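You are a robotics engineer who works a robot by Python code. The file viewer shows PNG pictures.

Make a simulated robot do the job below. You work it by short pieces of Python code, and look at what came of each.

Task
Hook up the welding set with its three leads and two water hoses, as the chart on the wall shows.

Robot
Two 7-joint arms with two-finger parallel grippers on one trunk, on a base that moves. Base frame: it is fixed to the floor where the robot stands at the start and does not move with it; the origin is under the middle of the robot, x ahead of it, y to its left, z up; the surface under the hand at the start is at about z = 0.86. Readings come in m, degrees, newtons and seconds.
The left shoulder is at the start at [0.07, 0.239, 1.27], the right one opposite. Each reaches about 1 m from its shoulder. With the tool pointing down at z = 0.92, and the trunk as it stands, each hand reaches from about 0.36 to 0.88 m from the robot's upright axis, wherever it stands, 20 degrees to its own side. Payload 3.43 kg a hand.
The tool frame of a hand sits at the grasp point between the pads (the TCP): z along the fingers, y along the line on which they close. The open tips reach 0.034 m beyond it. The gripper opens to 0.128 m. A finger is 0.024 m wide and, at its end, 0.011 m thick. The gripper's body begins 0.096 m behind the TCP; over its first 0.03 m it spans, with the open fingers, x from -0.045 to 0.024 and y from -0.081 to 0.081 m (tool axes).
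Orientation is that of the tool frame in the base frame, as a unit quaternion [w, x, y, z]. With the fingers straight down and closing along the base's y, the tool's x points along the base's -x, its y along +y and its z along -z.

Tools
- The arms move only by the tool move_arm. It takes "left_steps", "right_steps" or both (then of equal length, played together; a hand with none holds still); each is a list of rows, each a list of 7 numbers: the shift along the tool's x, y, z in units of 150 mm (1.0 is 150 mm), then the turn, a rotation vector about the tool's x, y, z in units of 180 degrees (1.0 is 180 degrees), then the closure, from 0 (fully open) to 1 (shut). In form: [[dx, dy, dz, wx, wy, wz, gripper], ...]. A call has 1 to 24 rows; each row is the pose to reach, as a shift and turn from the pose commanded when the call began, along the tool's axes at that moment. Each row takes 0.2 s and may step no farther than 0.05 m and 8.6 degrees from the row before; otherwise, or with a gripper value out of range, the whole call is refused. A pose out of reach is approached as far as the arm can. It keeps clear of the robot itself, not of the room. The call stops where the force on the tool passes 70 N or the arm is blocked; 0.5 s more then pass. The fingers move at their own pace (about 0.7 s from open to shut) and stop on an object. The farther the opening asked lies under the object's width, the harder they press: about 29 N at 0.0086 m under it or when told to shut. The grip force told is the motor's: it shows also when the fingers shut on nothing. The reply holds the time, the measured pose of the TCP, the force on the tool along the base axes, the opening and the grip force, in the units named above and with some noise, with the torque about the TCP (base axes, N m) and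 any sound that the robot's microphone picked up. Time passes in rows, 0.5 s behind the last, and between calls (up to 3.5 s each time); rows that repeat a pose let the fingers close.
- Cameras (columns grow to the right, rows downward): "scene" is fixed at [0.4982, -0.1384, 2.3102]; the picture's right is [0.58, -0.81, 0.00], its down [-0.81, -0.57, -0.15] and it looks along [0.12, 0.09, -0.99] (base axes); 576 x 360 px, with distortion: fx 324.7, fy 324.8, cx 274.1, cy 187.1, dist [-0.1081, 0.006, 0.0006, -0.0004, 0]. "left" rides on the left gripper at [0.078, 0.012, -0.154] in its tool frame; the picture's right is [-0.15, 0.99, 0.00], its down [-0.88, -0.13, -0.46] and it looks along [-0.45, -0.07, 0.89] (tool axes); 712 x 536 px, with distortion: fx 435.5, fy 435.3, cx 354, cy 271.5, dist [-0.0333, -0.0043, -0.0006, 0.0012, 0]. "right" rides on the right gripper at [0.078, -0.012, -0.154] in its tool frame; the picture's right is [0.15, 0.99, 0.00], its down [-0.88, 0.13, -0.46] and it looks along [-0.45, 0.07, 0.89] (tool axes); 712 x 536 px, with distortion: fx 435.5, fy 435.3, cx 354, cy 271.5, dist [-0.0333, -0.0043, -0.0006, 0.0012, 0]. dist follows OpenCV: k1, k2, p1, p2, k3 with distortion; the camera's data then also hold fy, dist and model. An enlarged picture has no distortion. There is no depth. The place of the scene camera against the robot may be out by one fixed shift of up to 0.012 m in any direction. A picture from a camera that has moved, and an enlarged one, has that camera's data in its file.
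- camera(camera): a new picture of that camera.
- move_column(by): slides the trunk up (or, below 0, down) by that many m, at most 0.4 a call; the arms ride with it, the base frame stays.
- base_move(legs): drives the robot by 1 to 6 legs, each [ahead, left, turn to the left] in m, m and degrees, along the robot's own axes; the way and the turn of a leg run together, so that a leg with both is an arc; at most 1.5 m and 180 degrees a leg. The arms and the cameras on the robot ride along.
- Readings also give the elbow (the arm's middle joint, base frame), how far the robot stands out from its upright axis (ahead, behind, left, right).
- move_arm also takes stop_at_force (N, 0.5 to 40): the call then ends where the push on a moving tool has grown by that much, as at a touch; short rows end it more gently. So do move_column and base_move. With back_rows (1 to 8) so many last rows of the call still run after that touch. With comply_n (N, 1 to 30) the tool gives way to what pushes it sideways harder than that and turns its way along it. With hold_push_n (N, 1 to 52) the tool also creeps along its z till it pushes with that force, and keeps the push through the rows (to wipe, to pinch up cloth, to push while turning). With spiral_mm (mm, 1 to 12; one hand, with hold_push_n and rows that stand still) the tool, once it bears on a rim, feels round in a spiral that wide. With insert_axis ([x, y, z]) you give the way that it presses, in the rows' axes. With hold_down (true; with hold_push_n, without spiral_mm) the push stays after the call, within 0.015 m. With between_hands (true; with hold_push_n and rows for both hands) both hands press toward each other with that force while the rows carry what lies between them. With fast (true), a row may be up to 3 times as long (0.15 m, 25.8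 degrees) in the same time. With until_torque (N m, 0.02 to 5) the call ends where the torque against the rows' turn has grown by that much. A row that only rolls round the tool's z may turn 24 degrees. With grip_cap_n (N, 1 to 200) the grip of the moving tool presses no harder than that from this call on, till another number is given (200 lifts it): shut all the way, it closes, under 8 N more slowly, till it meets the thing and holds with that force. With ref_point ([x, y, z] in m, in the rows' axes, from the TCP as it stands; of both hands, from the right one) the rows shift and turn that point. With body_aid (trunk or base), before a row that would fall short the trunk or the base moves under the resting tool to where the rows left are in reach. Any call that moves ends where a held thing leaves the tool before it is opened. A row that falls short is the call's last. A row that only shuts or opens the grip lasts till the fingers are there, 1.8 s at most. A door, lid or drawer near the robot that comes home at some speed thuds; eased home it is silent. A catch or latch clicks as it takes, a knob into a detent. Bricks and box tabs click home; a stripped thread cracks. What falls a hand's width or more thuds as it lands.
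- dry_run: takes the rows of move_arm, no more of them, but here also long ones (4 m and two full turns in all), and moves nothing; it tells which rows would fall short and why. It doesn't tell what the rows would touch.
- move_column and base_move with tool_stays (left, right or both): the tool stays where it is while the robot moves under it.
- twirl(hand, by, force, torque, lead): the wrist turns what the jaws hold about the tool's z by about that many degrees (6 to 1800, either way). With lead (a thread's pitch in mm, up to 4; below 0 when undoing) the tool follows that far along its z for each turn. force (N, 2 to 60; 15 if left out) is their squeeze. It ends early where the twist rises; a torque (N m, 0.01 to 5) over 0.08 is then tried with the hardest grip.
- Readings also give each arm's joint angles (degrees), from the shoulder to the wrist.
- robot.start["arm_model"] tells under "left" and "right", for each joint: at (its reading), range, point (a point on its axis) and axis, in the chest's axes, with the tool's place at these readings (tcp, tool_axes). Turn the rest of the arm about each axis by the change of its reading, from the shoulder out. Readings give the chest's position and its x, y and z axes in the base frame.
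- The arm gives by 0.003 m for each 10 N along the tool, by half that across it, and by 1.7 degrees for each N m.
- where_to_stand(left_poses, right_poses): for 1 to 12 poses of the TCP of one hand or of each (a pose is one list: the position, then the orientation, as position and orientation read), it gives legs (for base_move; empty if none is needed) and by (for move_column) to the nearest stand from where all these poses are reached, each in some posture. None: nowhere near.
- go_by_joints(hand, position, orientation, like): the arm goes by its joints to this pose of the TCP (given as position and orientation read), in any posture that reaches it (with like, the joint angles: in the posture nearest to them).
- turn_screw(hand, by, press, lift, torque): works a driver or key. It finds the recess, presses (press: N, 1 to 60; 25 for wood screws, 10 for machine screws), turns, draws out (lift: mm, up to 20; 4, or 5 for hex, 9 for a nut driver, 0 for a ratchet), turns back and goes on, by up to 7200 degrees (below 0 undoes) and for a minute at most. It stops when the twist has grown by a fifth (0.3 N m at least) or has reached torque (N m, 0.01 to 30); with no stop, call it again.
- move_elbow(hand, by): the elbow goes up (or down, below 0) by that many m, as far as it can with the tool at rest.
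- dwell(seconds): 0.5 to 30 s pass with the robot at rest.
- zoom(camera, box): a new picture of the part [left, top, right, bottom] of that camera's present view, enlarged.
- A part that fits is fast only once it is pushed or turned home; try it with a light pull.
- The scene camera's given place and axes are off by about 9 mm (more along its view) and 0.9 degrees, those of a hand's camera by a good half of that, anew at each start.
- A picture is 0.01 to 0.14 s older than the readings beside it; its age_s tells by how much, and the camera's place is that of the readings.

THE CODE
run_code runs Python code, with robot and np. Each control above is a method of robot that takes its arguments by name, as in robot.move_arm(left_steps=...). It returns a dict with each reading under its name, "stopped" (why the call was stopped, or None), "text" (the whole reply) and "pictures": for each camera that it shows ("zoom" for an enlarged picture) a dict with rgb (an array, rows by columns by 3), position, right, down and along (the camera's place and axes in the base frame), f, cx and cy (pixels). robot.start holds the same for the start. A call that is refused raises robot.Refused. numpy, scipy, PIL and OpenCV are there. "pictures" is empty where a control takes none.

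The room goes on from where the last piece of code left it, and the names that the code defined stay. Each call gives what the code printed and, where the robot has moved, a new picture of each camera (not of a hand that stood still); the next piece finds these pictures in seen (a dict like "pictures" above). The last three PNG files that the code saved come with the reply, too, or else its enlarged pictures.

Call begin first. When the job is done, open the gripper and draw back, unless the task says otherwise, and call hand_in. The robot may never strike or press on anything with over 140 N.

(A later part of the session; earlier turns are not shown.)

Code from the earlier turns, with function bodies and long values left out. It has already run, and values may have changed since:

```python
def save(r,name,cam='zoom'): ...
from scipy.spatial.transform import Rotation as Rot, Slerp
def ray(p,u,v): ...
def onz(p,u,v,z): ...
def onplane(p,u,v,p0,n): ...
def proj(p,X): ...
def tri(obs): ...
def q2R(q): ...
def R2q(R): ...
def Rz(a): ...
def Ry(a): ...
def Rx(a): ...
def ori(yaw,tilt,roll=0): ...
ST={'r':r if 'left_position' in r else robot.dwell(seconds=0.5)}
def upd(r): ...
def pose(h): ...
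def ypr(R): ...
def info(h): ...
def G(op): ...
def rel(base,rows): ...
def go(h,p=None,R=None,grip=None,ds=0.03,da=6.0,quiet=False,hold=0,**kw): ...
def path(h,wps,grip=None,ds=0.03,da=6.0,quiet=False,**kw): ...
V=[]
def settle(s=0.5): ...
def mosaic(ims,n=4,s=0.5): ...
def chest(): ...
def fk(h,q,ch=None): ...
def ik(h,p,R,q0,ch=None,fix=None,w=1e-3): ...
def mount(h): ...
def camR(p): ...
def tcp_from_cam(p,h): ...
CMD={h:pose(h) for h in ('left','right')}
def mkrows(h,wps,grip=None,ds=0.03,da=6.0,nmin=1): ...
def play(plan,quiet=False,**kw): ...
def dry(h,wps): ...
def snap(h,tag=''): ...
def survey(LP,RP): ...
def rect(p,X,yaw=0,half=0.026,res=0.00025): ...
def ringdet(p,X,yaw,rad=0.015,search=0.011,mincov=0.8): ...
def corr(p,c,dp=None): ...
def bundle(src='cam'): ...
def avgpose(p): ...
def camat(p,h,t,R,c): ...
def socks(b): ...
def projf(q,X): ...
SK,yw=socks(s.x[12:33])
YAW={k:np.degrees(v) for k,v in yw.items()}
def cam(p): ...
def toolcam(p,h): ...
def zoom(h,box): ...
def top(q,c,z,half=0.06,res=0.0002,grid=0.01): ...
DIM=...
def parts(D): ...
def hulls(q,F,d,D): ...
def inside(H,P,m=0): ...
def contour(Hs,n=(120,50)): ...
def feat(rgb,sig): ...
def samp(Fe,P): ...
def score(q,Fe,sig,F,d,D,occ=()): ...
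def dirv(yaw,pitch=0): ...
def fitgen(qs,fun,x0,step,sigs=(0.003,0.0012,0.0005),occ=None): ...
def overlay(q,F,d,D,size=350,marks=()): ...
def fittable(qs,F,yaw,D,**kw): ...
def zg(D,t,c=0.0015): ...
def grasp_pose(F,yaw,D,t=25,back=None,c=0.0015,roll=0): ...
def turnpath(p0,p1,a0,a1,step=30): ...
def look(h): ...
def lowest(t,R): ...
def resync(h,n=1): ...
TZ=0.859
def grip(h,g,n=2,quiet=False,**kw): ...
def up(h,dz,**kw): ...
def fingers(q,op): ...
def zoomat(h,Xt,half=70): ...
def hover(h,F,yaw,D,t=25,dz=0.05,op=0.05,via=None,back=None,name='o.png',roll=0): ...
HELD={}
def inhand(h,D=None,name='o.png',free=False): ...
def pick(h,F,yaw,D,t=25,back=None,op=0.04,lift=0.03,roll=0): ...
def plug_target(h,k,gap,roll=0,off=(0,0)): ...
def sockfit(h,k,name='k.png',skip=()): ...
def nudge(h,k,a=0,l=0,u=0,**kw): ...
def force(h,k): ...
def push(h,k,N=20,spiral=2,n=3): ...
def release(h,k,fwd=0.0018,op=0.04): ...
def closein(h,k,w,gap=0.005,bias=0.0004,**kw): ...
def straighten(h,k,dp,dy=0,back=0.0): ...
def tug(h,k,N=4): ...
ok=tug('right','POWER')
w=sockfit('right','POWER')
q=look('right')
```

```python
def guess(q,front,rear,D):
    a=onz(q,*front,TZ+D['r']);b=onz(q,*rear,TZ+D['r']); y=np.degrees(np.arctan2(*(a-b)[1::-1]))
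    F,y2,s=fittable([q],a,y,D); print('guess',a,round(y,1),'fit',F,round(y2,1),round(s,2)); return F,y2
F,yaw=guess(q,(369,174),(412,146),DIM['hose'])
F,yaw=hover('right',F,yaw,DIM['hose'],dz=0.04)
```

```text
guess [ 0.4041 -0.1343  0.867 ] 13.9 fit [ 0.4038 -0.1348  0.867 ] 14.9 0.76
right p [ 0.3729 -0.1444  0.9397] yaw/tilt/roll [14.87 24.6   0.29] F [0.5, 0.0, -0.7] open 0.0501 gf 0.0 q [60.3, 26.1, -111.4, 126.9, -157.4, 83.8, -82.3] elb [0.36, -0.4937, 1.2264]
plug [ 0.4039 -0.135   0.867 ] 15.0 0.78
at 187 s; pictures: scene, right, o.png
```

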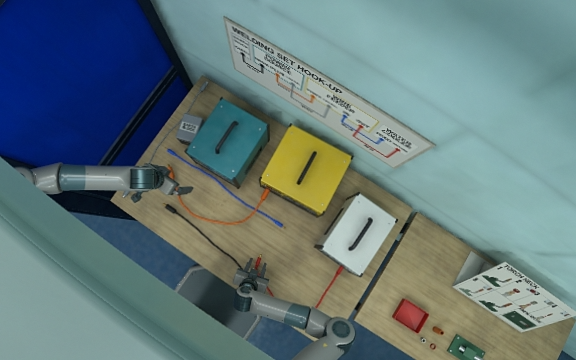

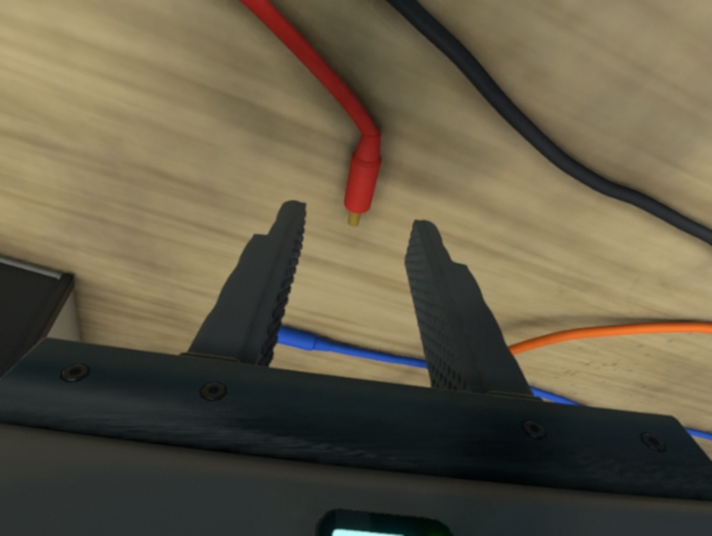

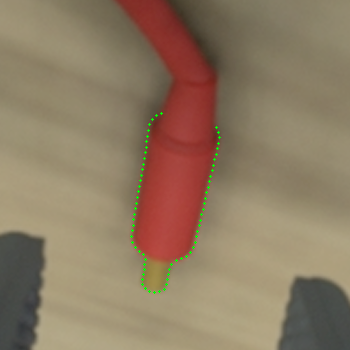

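```python
if pick('right',F,yaw,DIM['hose'],op=0.04,lift=0.04):
    p,R=plug_target('right','OUT',0.035,roll=-10); print(p)
    r=path('right',[([0.46,-0.17,0.95],ori(10,25,-5)),([0.55,-0.205,0.945],R),(p,R)],ds=0.02,da=5,stop_at_force=8)
    settle(); inhand('right'); w=sockfit('right','OUT')
```

```text
>> ["stopped in row 7 (right hand): the force on the tool changed by as much as was asked; the commanded pose now lies on the row's line, as far along as the tool got"]
lowest 0.86
plug [ 0.4038 -0.135   0.867 ] 14.9 0.84
right p [ 0.3716 -0.1431  0.8973] yaw/tilt/roll [14.89 24.48  0.18] F [-0.4, -0.5, 0.7] open 0.014 gf 28.8 q [57.2, 25.5, -113.1, 121.2, -161.0, 79.7, -82.7] elb [0.3516, -0.4867, 1.205]
in hand: slide mm 1.0 pitch down 0.2 y mm 0.8 yaw -0.4 [] score 0.86 [-0.018   0.0006  0.0402] [-0.9074 -0.0064  0.4202]
[ 0.6072 -0.2083  0.9395]
right p [ 0.6066 -0.208   0.9402] yaw/tilt/roll [ 11.27  24.21 -11.27] F [-0.9, -0.3, 0.3] open 0.014 gf 28.7 q [70.6, 23.9, -106.5, 93.7, -139.4, 70.7, -101.9] elb [0.3987, -0.4734, 1.2902]
in hand: slide mm 1.4 pitch down 0.2 y mm 0.7 yaw -0.2 [] score 0.87 [-0.0184  0.0007  0.0403] [-0.9076 -0.0031  0.4197]
socket shift mm [-0.  0.  0.  0.] pts 77 inner 27
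tip->socket mm (along,left,up) [34.1 -0.2 -0.2] plug yaw err 0.3 pitch -0.1
at 206 s; pictures: scene, right, o.png, k.png
```

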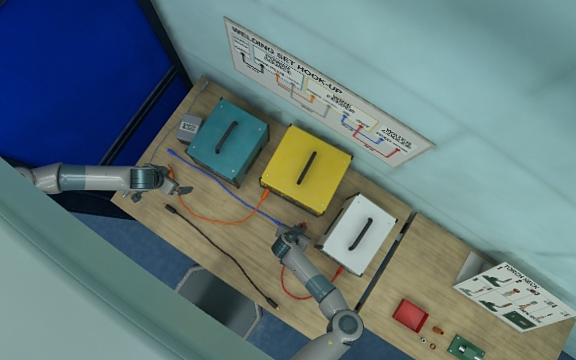

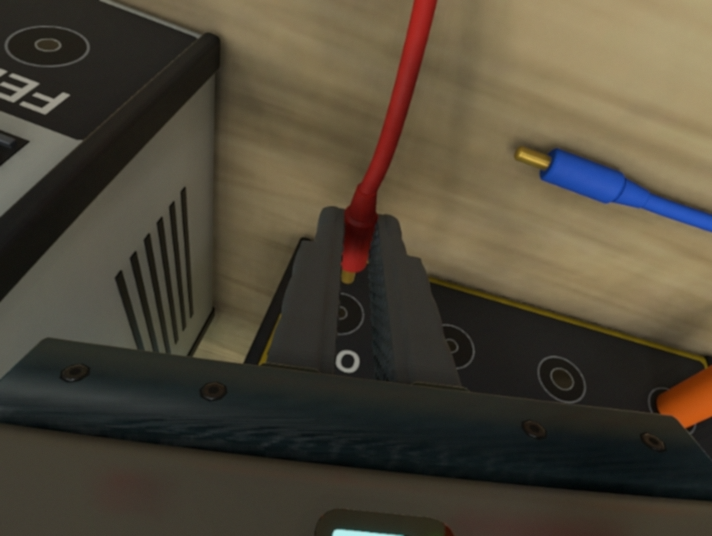

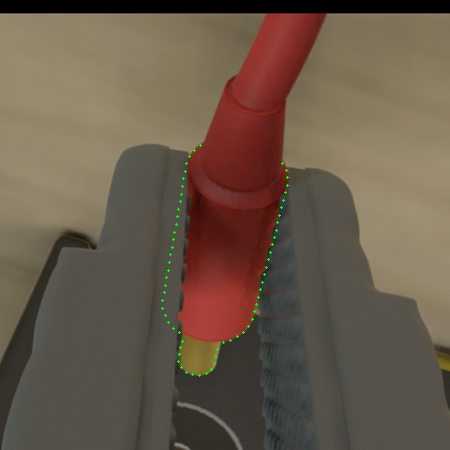

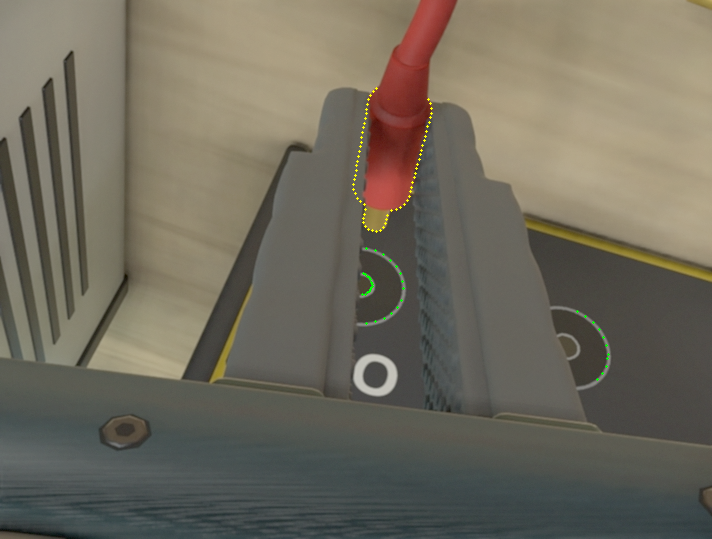

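```python
def depth(h,k):
    H=HELD[h]; t,R=pose(h); return float((t+R@(H['F']+H['d']*H['D']['pl'])-SK[k])@dirv(YAW[k]))
def insert(h,k,fmax=28,fmouth=10,n=26,step=0.0018):
    f=np.zeros(3)
    for i in range(n):
        lat=np.clip(np.where(np.abs(f[1:])>0.7,f[1:],0)*0.00018,-0.0006,0.0006)
        r=nudge(h,k,step,lat[0],lat[1],hold=1,quiet=True); txt=r['text']; f=force(h,k); txt+=ST['r']['text']; d=depth(h,k)
        print(i,f,'depth %.1f'%(d*1e3))
        if 'heard' in txt: return 'snap'
        if r['stopped']: return 'stopped'
        if f[0]<-fmouth and d<0.003: return 'mouth'
        if f[0]<-fmax: return 'force'
    return 'end'
w=closein('right','OUT',w)
res=insert('right','OUT'); print(res)
w=sockfit('right','OUT')
```

```text
socket shift mm [0. 0. 0. 0.] pts 130 inner 80
tip->socket mm (along,left,up) [ 5.3 -0.3 -0.1] plug yaw err 0.3 pitch -0.0
0 [-0.4  0.4 -0.3] depth -0.7
1 [ 0.3  0.6 -0.3] depth 0.4
2 [-0.8 -0.2  0.1] depth 3.2
3 [-2.5 -0.1  0.3] depth 3.6
4 [-4.8 -0.9  0.6] depth 4.5
5 [-6.1  0.1  1. ] depth 4.6
6 [-4.3 -0.6  0. ] depth 7.3
7 [-5.6 -1.   0.5] depth 8.5
8 [-8.  -1.3  1.2] depth 10.4
!! off target right 0.0056 0.3
9 [-11.5  -1.2   1.8] depth 10.7
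!! off target right 0.0072 0.7
10 [-14.3  -0.8   1. ] depth 10.2
!! off target right 0.0079 0.8
11 [-16.2  -0.7   1.1] depth 11.5
  >> ['heard: snap']
!! off target right 0.0064 0.8
12 [-12.4   0.6  -0.6] depth 14.7
snap
socket shift mm [-0.  0.  0.  0.] pts 123 inner 60
tip->socket mm (along,left,up) [-15.8   0.   -0.7] plug yaw err 0.0 pitch -0.7
at 224 s; pictures: scene, right, k1.png, k.png
```

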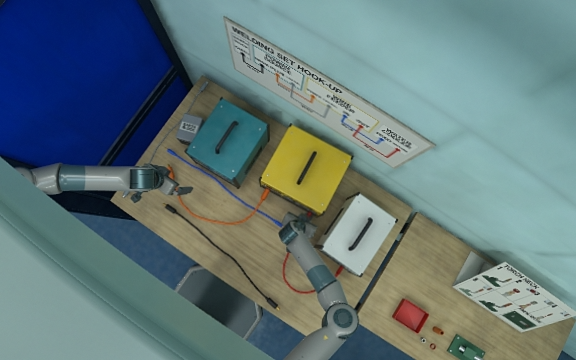

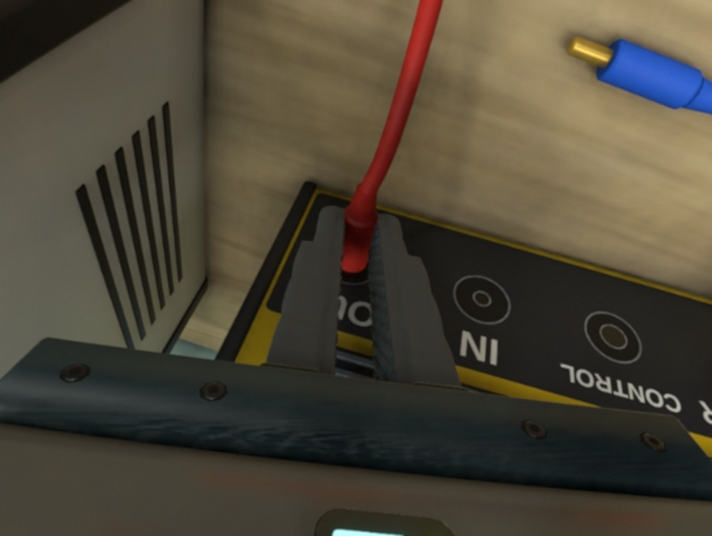

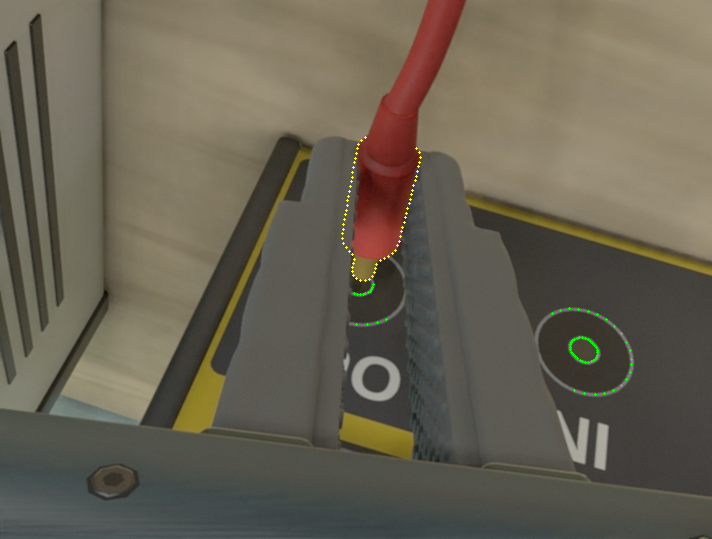

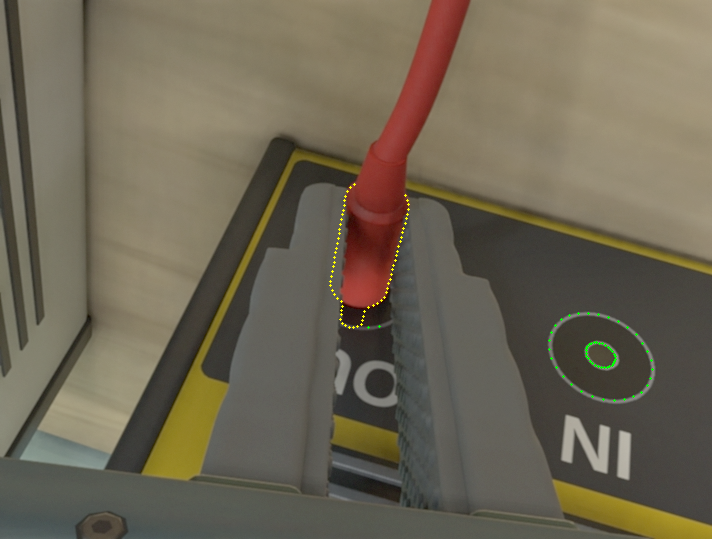

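```python
import scipy.optimize as so_
def least_squares(f,x0,**kw):
    x0=np.array(x0,float)
    if np.abs(x0).max()<1e-4: x0=x0+0.0002
    return so_.least_squares(f,x0,**kw)
ok=tug('right','OUT')
w=sockfit('right','OUT')
if ok and w[0]<-0.0145:
    release('right','OUT')
    go('right',[0.53,-0.15,1.0],ori(0,22),quiet=True)
    F,yaw,s=fittable([cam(V[9]),cam(V[30]),cam(V[17])],[0.573,-0.139],-88,DIM['hose']); print(F,yaw,s)
    q=look('right'); F,yaw,s=fittable([q],F,yaw,DIM['hose']); print(F,yaw,s)
```

```text
start [-12.1   0.7  -0.4]
 eased [-5.4  0.8 -1.6]
 pull [-2.5  0.1 -3. ]
 pull [-0.3  2.2 -3.2]
 pull [ 1.6  1.9 -2.9]
 pull [ 3.7  1.4 -2.8]
 pull [ 7.4  1.6 -3.7]
socket shift mm [ 0.1  0.8 -0.4  0.1] pts 123 inner 60
tip->socket mm (along,left,up) [-16.    0.3  -0.5] plug yaw err 0.1 pitch 0.2
[ 0.5749 -0.138   0.867 ] -88.50827192695282 0.8740469614664713
[ 0.5746 -0.1389  0.867 ] -88.49123419704311 0.8654839396476746
at 239 s; pictures: scene, right, k.png
```

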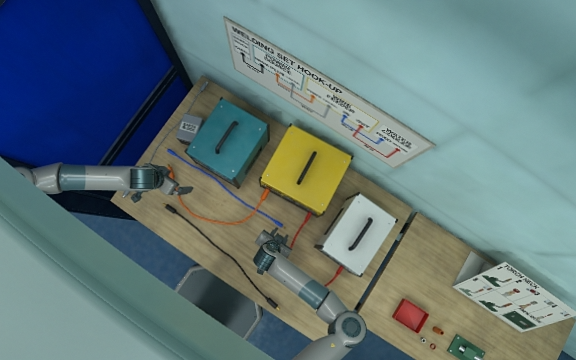

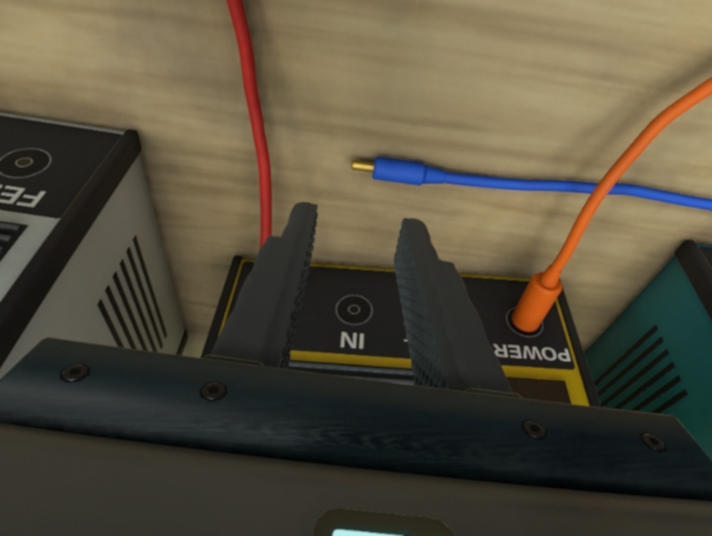

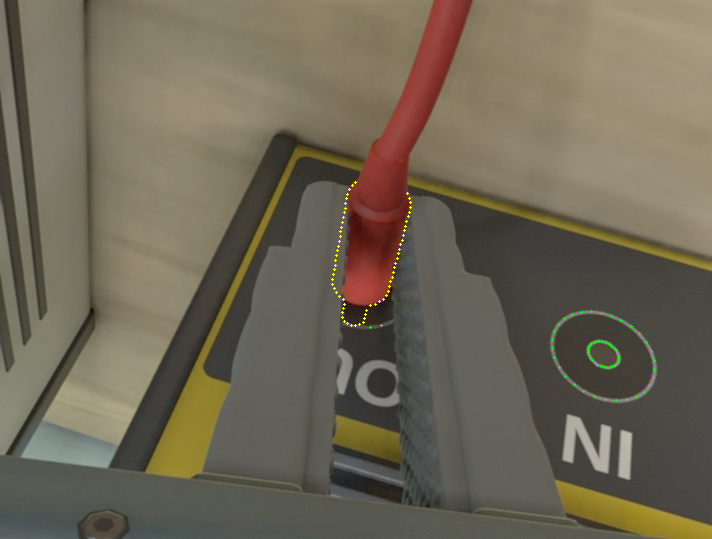

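```python
path('right',turnpath(CMD['right'][0],[0.52,-0.11,0.98],[0,22],[yaw,25]),quiet=True)
F,yaw=hover('right',F,yaw,DIM['hose'],dz=0.04,op=0.04,name='h.png')
pick('right',F,yaw,DIM['hose'],op=0.036,lift=0.04)
```

```text
right p [ 0.5735 -0.1066  0.9368] yaw/tilt/roll [-88.23  25.08  -0.48] F [0.3, 0.2, 0.9] open 0.0397 gf 0.1 q [68.0, -1.3, -100.3, 61.0, -115.5, 94.4, -23.4] elb [0.4152, -0.2862, 1.2691]
plug [ 0.5765 -0.1381  0.867 ] -88.7 0.87
  >> ["stopped in row 7 (right hand): the force on the tool changed by as much as was asked; the commanded pose now lies on the row's line, as far along as the tool got"]
lowest 0.86
plug [ 0.5749 -0.1379  0.867 ] -88.6 0.88
right p [ 0.575  -0.1053  0.897 ] yaw/tilt/roll [-88.57  25.07  -0.07] F [-0.1, -0.3, 0.3] open 0.0137 gf 28.6 q [65.0, -3.6, -101.8, 54.3, -117.0, 90.2, -25.6] elb [0.405, -0.2685, 1.2496]
in hand: slide mm 0.8 pitch down 0.9 y mm 0.7 yaw -0.1 [] score 0.86 [-0.0167  0.0007  0.0398] [-0.8997 -0.0013  0.4366]
at 252 s; pictures: scene, right, h.png, o.png
```

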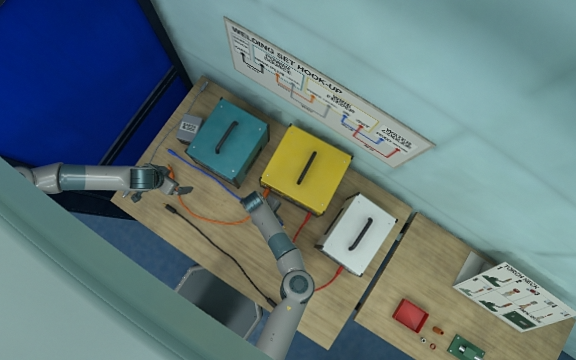

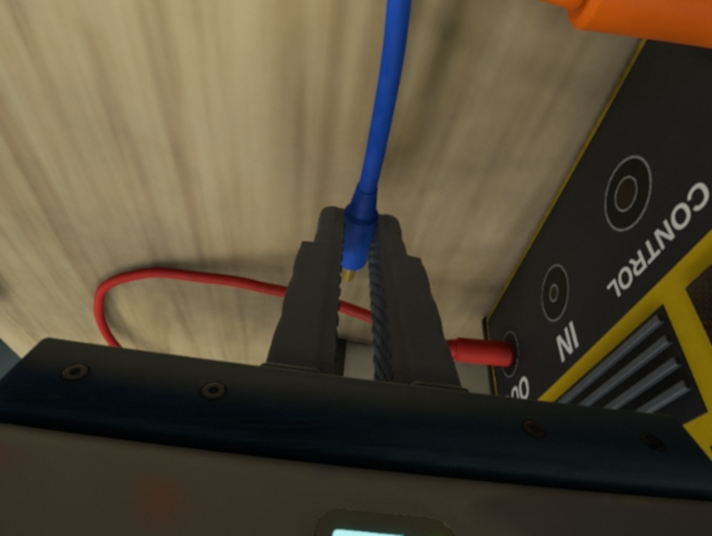

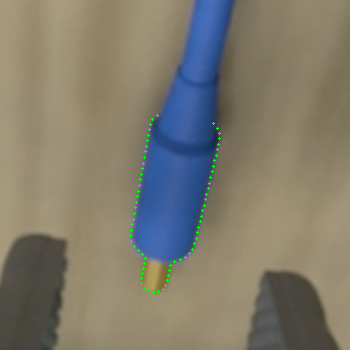

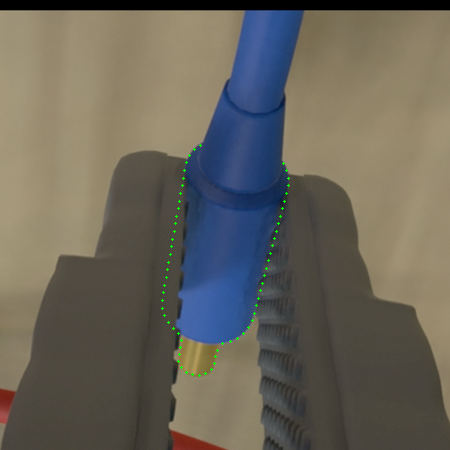

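```python
r=path('right',[([0.555,-0.14,0.965],ori(-92,25)),([0.50,-0.21,0.975],ori(-98,25)),([0.47,-0.27,0.975],ori(-95,25)),([0.465,-0.46,0.98],ori(-90,25))],ds=0.025,stop_at_force=5)
snap('left')
pass
```

```text
right p [ 0.4642 -0.4586  0.9808] yaw/tilt/roll [-90.42  24.91   0.01] F [-0.6, -0.2, -0.5] open 0.0137 gf 28.3 q [71.7, 48.8, -104.0, 109.3, -121.8, 91.5, -21.6] elb [0.3078, -0.6311, 1.3313]
at 268 s; pictures: scene, right
```

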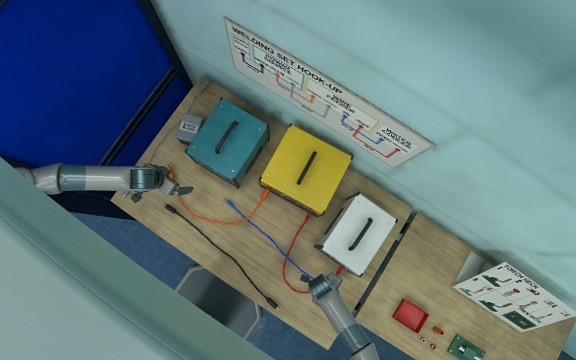

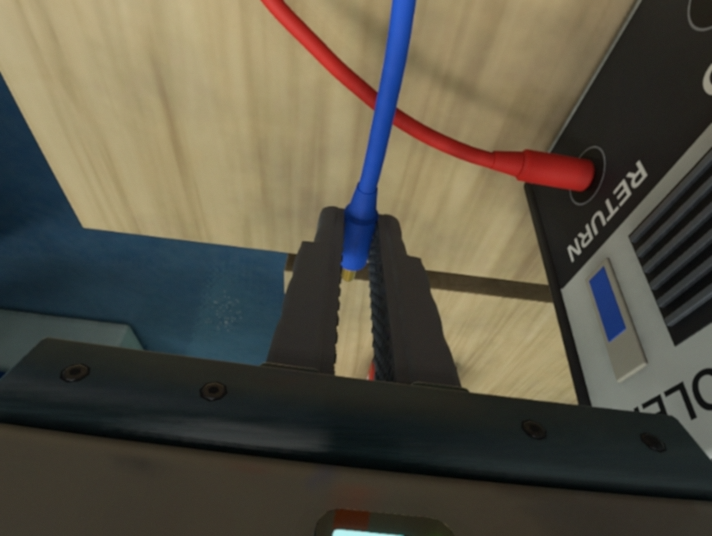

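```python
r=path('right',[([0.475,-0.56,0.98],ori(-88,25))],ds=0.025,stop_at_force=4)
save(zoom('scene',[200,175,300,255]),'s1.png')
r=path('right',[([0.478,-0.62,0.98],ori(-88,25))],ds=0.02,stop_at_force=4)
save(zoom('scene',[200,175,300,255]),'s2.png')
```

```text
right p [ 0.4746 -0.5593  0.9789] yaw/tilt/roll [-88.38  24.98  -0.19] F [0.2, 0.8, -0.4] open 0.0137 gf 28.7 q [72.2, 58.0, -104.4, 104.8, -123.8, 84.5, -35.2] elb [0.2614, -0.6777, 1.3484]
right p [ 0.477  -0.6185  0.978 ] yaw/tilt/roll [-88.4   24.91  -0.1 ] F [0.1, 0.3, -0.2] open 0.0137 gf 28.8 q [73.8, 62.5, -106.1, 100.7, -123.3, 79.5, -42.3] elb [0.2342, -0.6948, 1.3611]
at 277 s; pictures: scene, right, s1.png, s2.png
```

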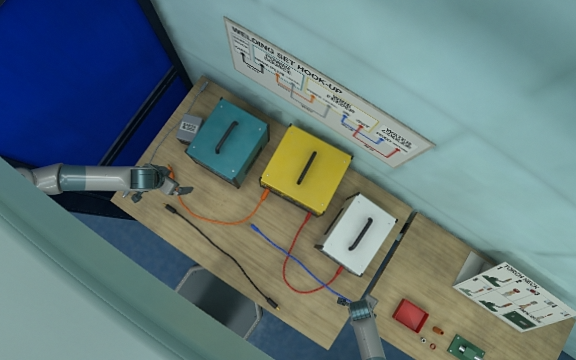

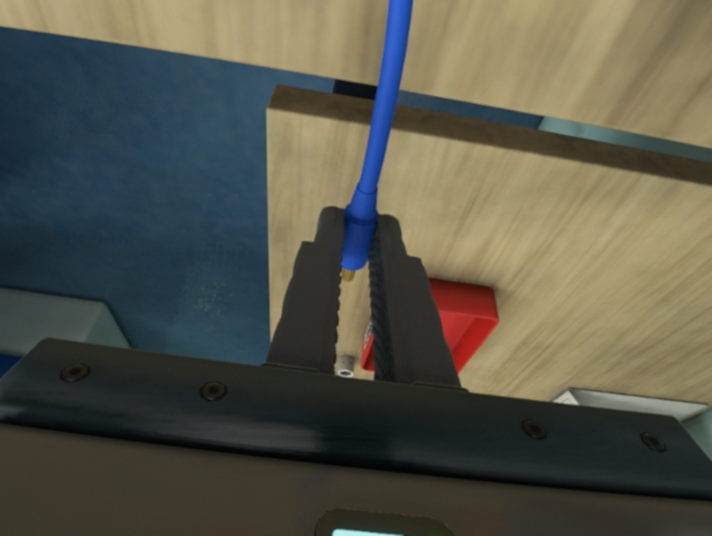

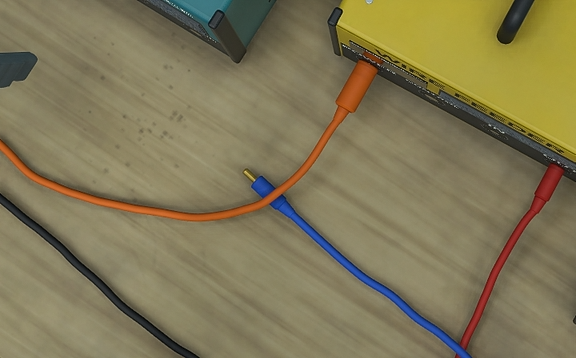

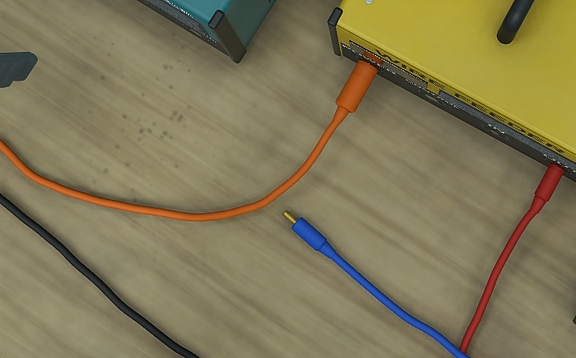

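```python
p,R=plug_target('right','FEED',0.035); print(p)
r=path('right',[([0.47,-0.68,0.985],ori(-80,25)),([0.45,-0.66,0.99],ori(-50,25)),([0.45,-0.58,0.99],ori(-20,25)),([0.46,-0.48,0.99],ori(0,25)),([0.48,-0.38,0.98],R),(p,R)],ds=0.015,da=4)
settle(); inhand('right'); w=sockfit('right','FEED')
save(zoom('scene',[220,190,370,340]),'s1.png')
```

```text
[ 0.4951 -0.3556  0.9395]
right p [ 0.4935 -0.3539  0.9388] yaw/tilt/roll [-0.76 26.02 -0.3 ] F [0.3, -0.6, 1.1] open 0.0137 gf 28.7 q [68.5, 49.6, -111.3, 116.8, -151.3, 62.5, -88.7] elb [0.2962, -0.6346, 1.3095]
in hand: slide mm 0.8 pitch down 0.4 y mm 0.8 yaw -0.3 [] score 0.89 [-0.0168  0.0007  0.0396] [-0.9034 -0.0053  0.4287]
socket shift mm [-0.1  0.2  0.4  0.3] pts 101 inner 24
tip->socket mm (along,left,up) [35.4 -0.9  1.2] plug yaw err -0.4 pitch 0.5
at 287 s; pictures: scene, right, o.png, k.png, s1.png
```

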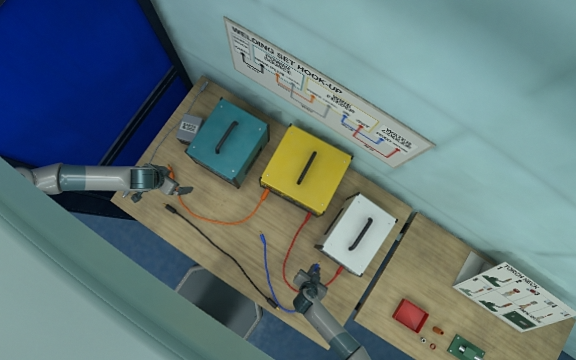

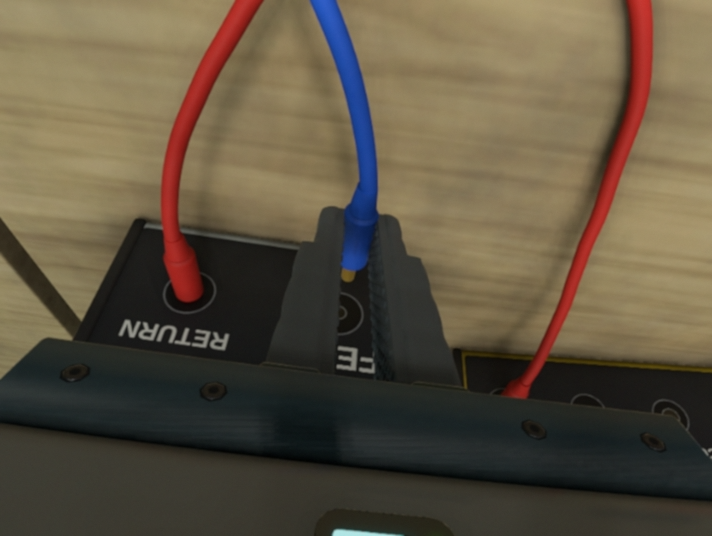

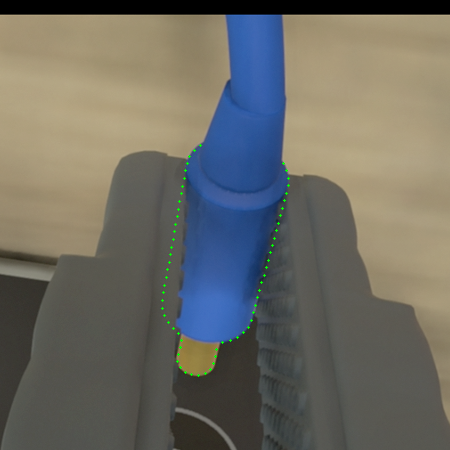

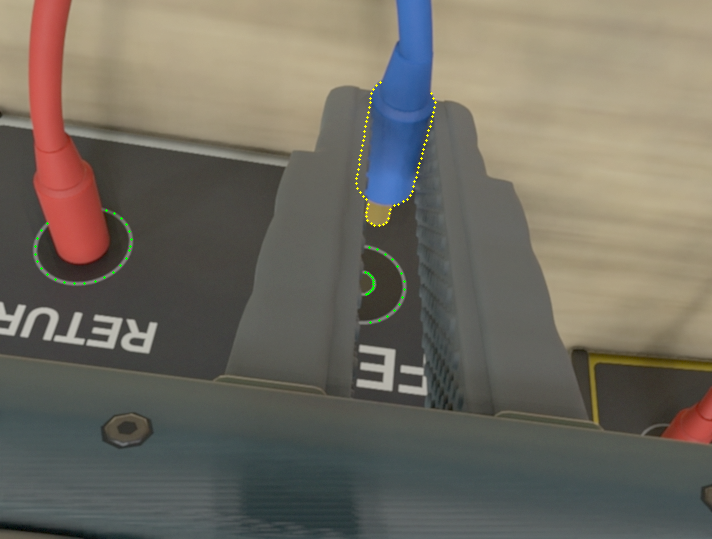

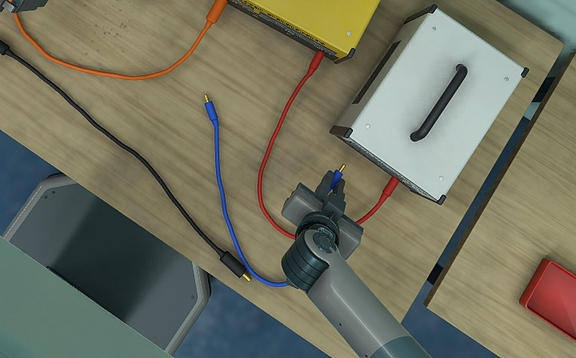

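```python
def plugin(h,k,w,**kw):
    w=closein(h,k,w)
    res=insert(h,k,**kw); print(res)
    if res!='snap':
        sockfit(h,k); return False
    ok=tug(h,k); w=sockfit(h,k)
    if ok and w[0]<-(HELD[h]['D']['pl']-0.0018):
        release(h,k); return True
    return False
print(plugin('right','FEED',w))
```

```text
socket shift mm [0.2 1.  0.3 0.1] pts 71 inner 21
tip->socket mm (along,left,up) [ 4.8  0.4 -0.9] plug yaw err -0.4 pitch 0.5
0 [ 0.2 -0.  -0.5] depth -1.3
1 [-0.  -0.4 -0.1] depth 1.3
2 [-1.6 -1.4 -0.4] depth 3.0
3 [-2.7 -0.6 -0.4] depth 3.0
4 [-4.  -0.6  0. ] depth 4.7
5 [-3.7 -0.5  0.9] depth 7.1
6 [-4.2 -0.6 -0.2] depth 7.7
7 [-5.8 -0.2 -0. ] depth 8.2
!! off target right 0.0067 0.6
8 [-8.2 -0.3  0.4] depth 7.8
!! off target right 0.0071 0.7
9 [-11.   -0.1   0.9] depth 8.9
!! off target right 0.0077 0.8
10 [-13.8  -0.6   2.1] depth 10.1
!! off target right 0.009 0.9
11 [-15.2  -0.5   2.6] depth 10.6
  >> ['heard: snap']
!! off target right 0.0066 0.9
12 [-12.1  -0.5  -0.6] depth 14.7
snap
start [-11.3  -0.5  -0.2]
 eased [-3.1 -0.8 -0.6]
 pull [-2.3 -0.6 -0.5]
 pull [ 0.7 -1.  -3.5]
 pull [ 0.7 -1.6 -2.6]
 pull [ 2.6 -1.2 -3.3]
 pull [ 5.2 -0.6 -4.1]
socket shift mm [-0.3  0.9 -0.3  2.3] pts 64 inner 30
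tip->socket mm (along,left,up) [-15.9   0.   -0.5] plug yaw err -0.3 pitch 0.4
True
at 318 s; pictures: scene, right, k1.png, k.png
```

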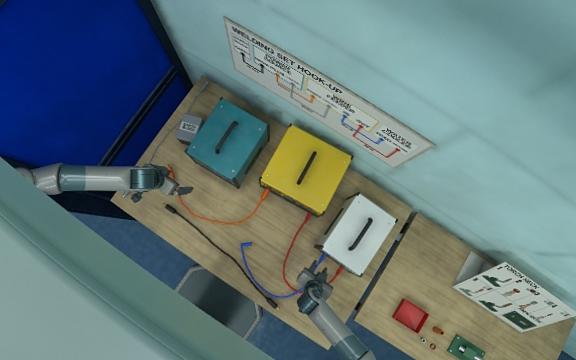

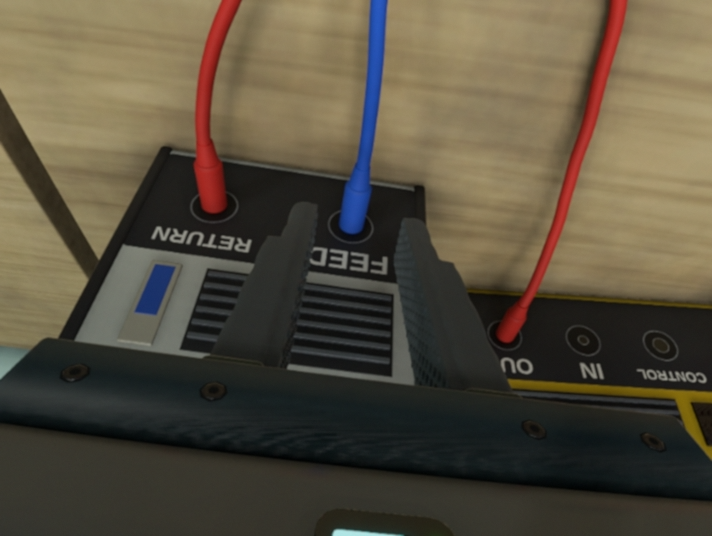

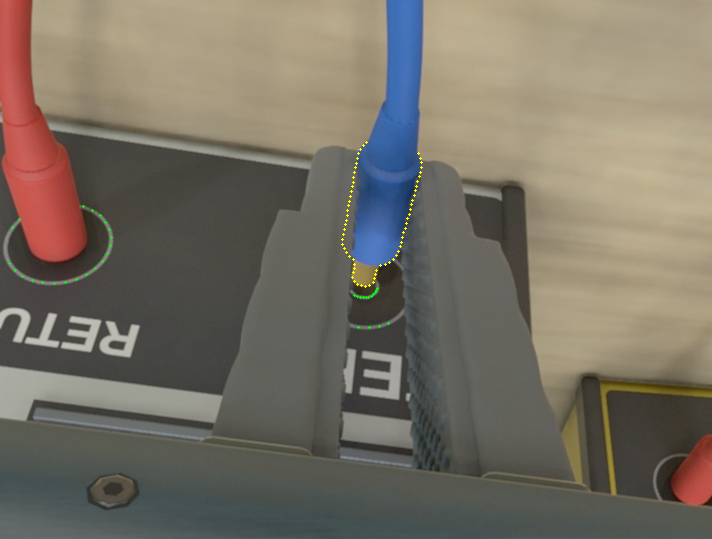

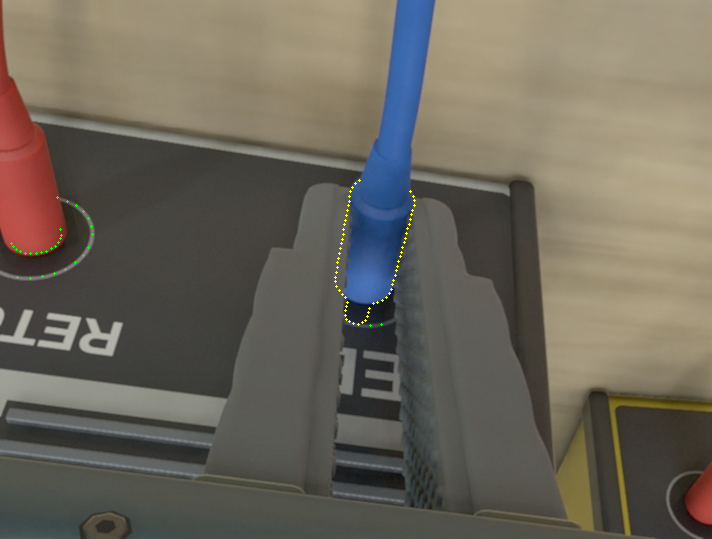

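```python
path('right',[([0.44,-0.25,1.0],ori(0,20)),([0.41,-0.07,0.98],ori(-15,22))],grip=G(0.05))
q=look('right')
```

```text
right p [ 0.4094 -0.0674  0.9794] yaw/tilt/roll [-14.95  22.46  -0.19] F [0.9, -0.6, -0.1] open 0.0499 gf 0.0 q [64.3, 9.8, -103.5, 114.7, -139.1, 98.2, -56.5] elb [0.4024, -0.3702, 1.2411]
at 322 s; pictures: scene, right
```

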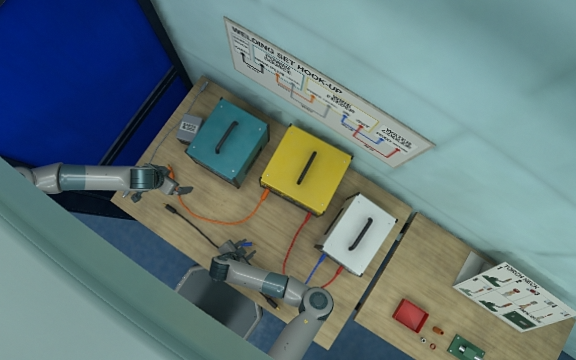

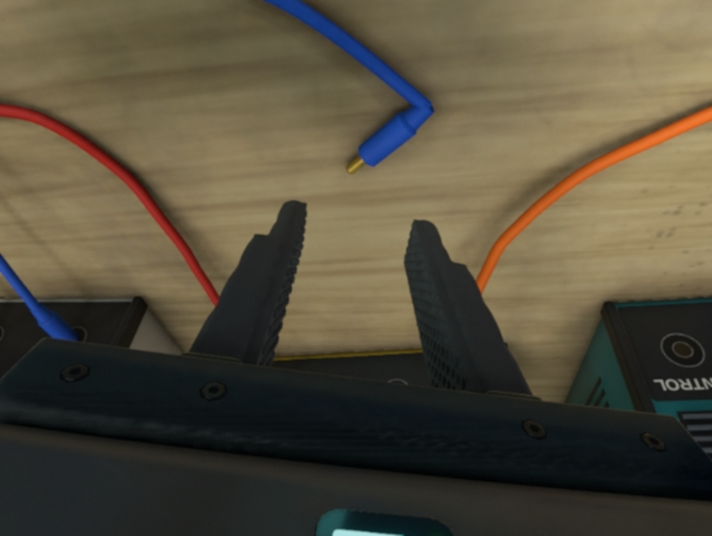

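```python
F,yaw=guess(q,(366,155),(405,124),DIM['hose'])
F,yaw=hover('right',F,yaw,DIM['hose'],dz=0.04,op=0.04,name='h.png')
```

```text
guess [ 0.4335 -0.0713  0.867 ] -51.7 fit [ 0.4343 -0.0715  0.867 ] -50.8 0.86
right p [ 0.4144 -0.0465  0.9361] yaw/tilt/roll [-51.1   25.42  -0.14] F [-0.2, -0.4, 0.0] open 0.0399 gf 0.0 q [65.3, -1.2, -109.0, 96.6, -127.7, 99.5, -23.2] elb [0.4049, -0.2904, 1.246]
plug [ 0.4348 -0.0714  0.867 ] -50.9 0.87
at 324 s; pictures: scene, right, h.png
```

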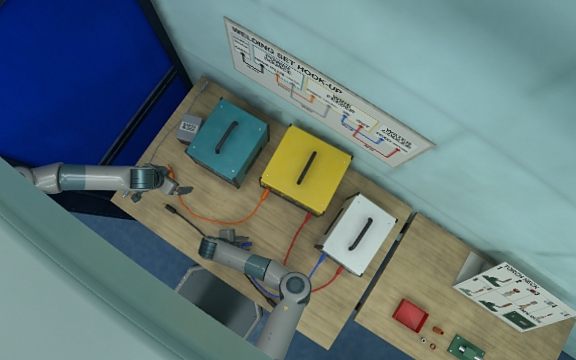

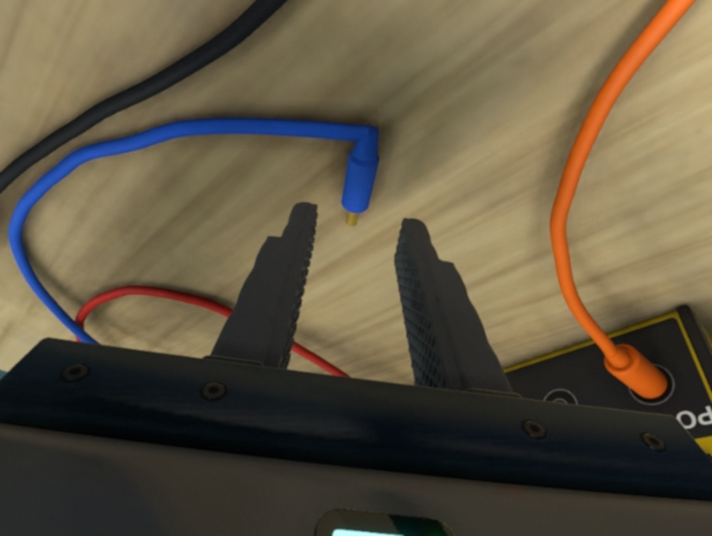

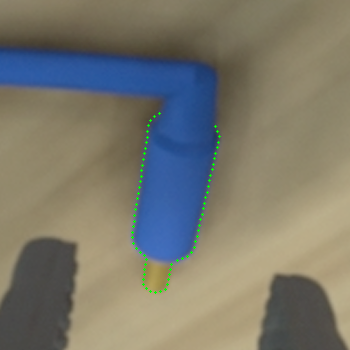

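```python
if pick('right',F,yaw,DIM['hose'],op=0.036,lift=0.04):
    p,R=plug_target('right','IN',0.035); print(p)
    r=path('right',[([0.43,-0.07,0.95],ori(-15,25)),([0.47,-0.10,0.96],ori(15,25)),([0.55,-0.14,0.95],R),(p,R)],ds=0.02,da=5,stop_at_force=8)
    settle(); inhand('right'); w=sockfit('right','IN')
```

```text
>> ["stopped in row 7 (right hand): the force on the tool changed by as much as was asked; the commanded pose now lies on the row's line, as far along as the tool got"]
lowest 0.8592
plug [ 0.4343 -0.071   0.867 ] -50.8 0.88
right p [ 0.4162 -0.0464  0.8976] yaw/tilt/roll [-50.86  25.22  -0.03] F [-0.1, 0.5, -0.1] open 0.0136 gf 29.4 q [62.6, -2.0, -111.5, 91.5, -130.2, 95.6, -24.6] elb [0.3956, -0.2838, 1.2268]
in hand: slide mm 0.1 pitch down 1.2 y mm 0.7 yaw 0.6 [] score 0.89 [-0.0151  0.0009  0.0388] [-0.8955  0.0105  0.445 ]
[ 0.6027 -0.144   0.9389]
right p [ 0.6011 -0.1435  0.9405] yaw/tilt/roll [ 5.97 26.16  0.14] F [0.8, 0.3, -0.3] open 0.0136 gf 29.2 q [81.7, 15.9, -124.4, 93.1, -135.1, 52.9, -82.5] elb [0.4322, -0.4196, 1.3577]
in hand: slide mm 0.1 pitch down 0.7 y mm 0.7 yaw 0.0 [] score 0.94 [-0.0153  0.0007  0.0386] [-0.8992  0.0009  0.4376]
socket shift mm [ 0.1 -0.  -0.   0.1] pts 162 inner 59
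tip->socket mm (along,left,up) [35.  -0.  -1.3] plug yaw err -0.0 pitch 0.2
at 342 s; pictures: scene, right, o.png, k.png
```

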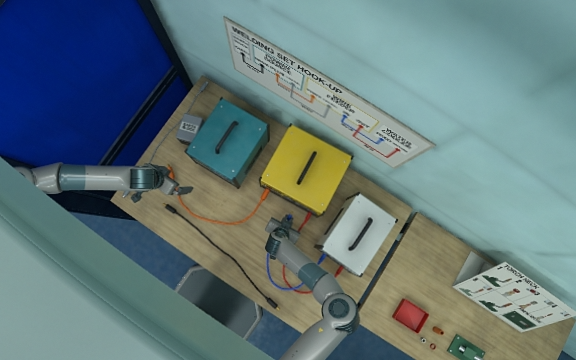

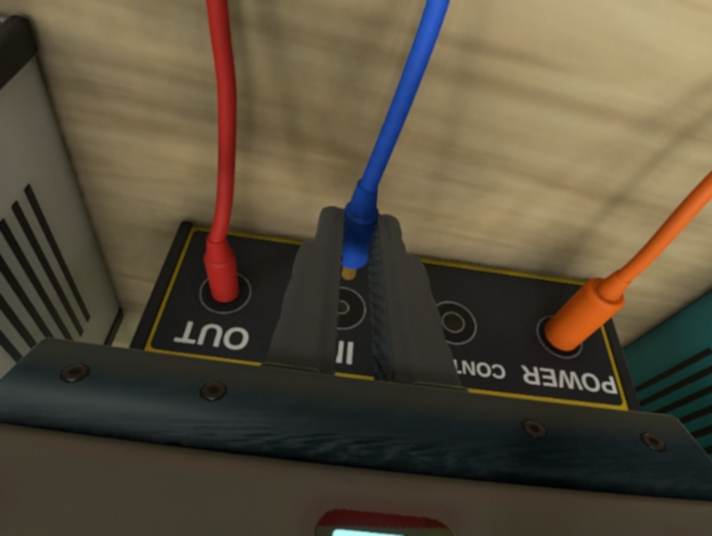

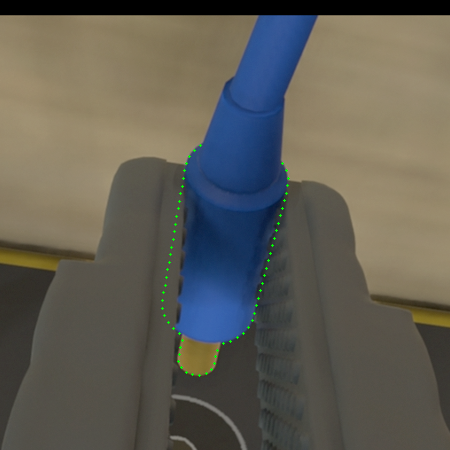

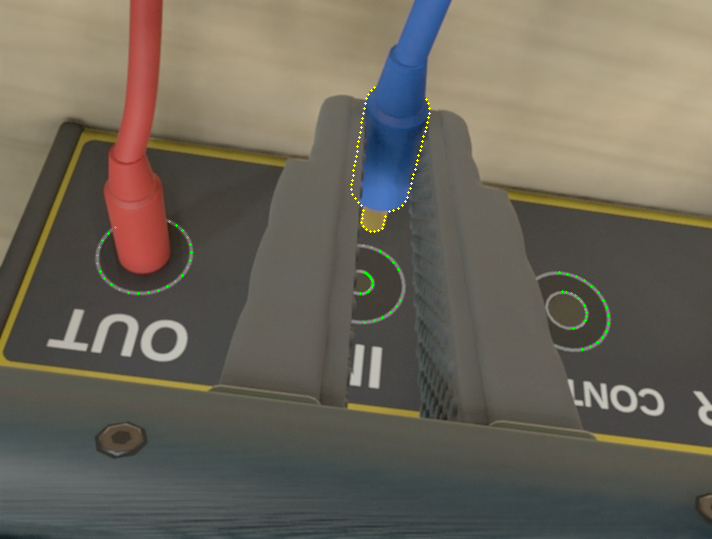

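```python
print(plugin('right','IN',w))
```

```text
socket shift mm [-0.5  0.4  0.5 -0.1] pts 199 inner 81
tip->socket mm (along,left,up) [ 4.5 -0.   0.6] plug yaw err -0.0 pitch 0.2
0 [ 0.1  0.1 -0.1] depth -1.2
1 [-1.7 -0.4  0.3] depth 0.7
2 [-3.9 -0.3  0.6] depth 0.9
!! off target right 0.0051 0.6
3 [-4.9 -0.9  1.3] depth 2.6
4 [-6.2 -0.5  0.8] depth 3.1
5 [-3.8 -0.8  1.5] depth 5.9
6 [-5.6 -0.2  1. ] depth 7.8
7 [-7.   0.2  0.6] depth 8.3
!! off target right 0.0053 0.5
8 [-9.9  0.6  1.3] depth 8.7
!! off target right 0.0061 0.5
9 [-12.5   0.3   2.1] depth 9.5
!! off target right 0.0072 0.8
10 [-14.5  -0.6   2.4] depth 10.4
  >> ['heard: snap']
!! off target right 0.006 0.8
11 [-11.6  -0.   -0.2] depth 13.1
snap
start [-10.9   0.   -0.2]
 eased [-1.9  1.1 -2.5]
 pull [-2.3  1.7 -2.6]
 pull [ 0.6  1.1 -3.4]
 pull [ 2.8  1.4 -2.8]
 pull [ 3.1  1.9 -3.5]
 pull [ 6.1  2.  -5.5]
socket shift mm [-0.1  0.2  0.8 -0.2] pts 173 inner 60
tip->socket mm (along,left,up) [-14.6  -0.   -1.1] plug yaw err 0.1 pitch 0.6
True
at 372 s; pictures: scene, right, k1.png, k.png
```

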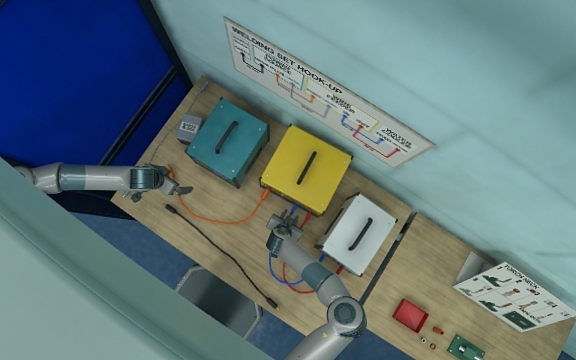

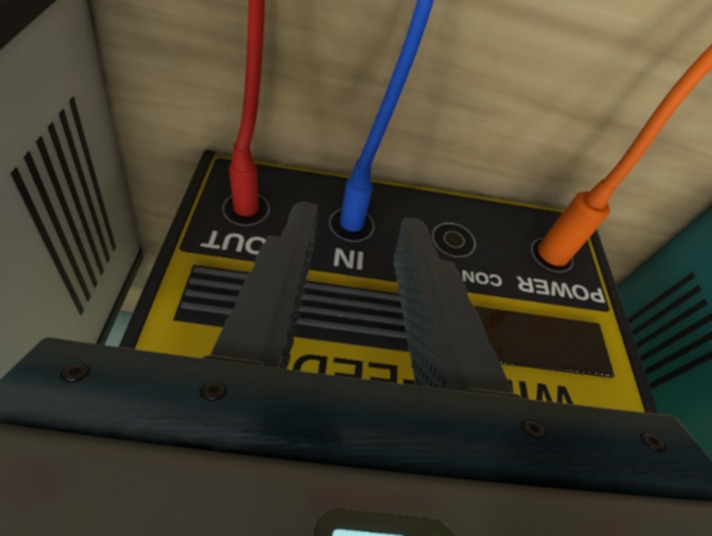

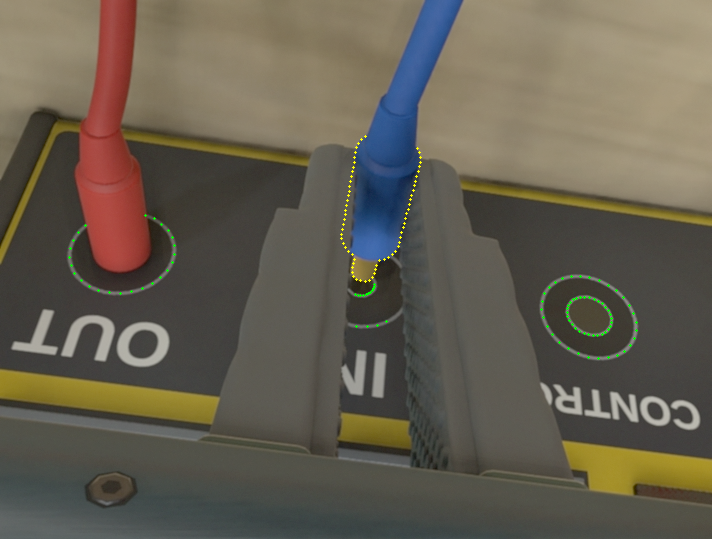

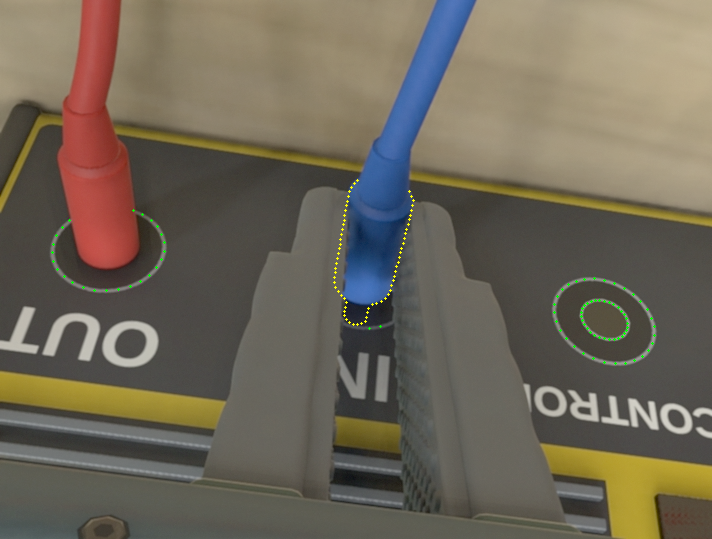

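```python
path('right',[([0.50,-0.18,1.04],ori(0,18)),([0.45,-0.36,1.08],ori(0,12))],quiet=True)
resync('left')
path('left',turnpath(CMD['left'][0],[0.44,0.32,1.01],[0,12],[70,22]),grip=G(0.05))
q=look('left')
```

```text
left p [0.44   0.3191 1.0088] yaw/tilt/roll [70.   22.1   0.01] F [0.5, -0.2, 1.2] open 0.0505 gf 0.0 q [80.3, 58.6, -115.1, 119.6, -127.8, 81.2, -37.9] elb [0.2607, 0.4997, 1.3881]
at 379 s; pictures: scene, right, left
```

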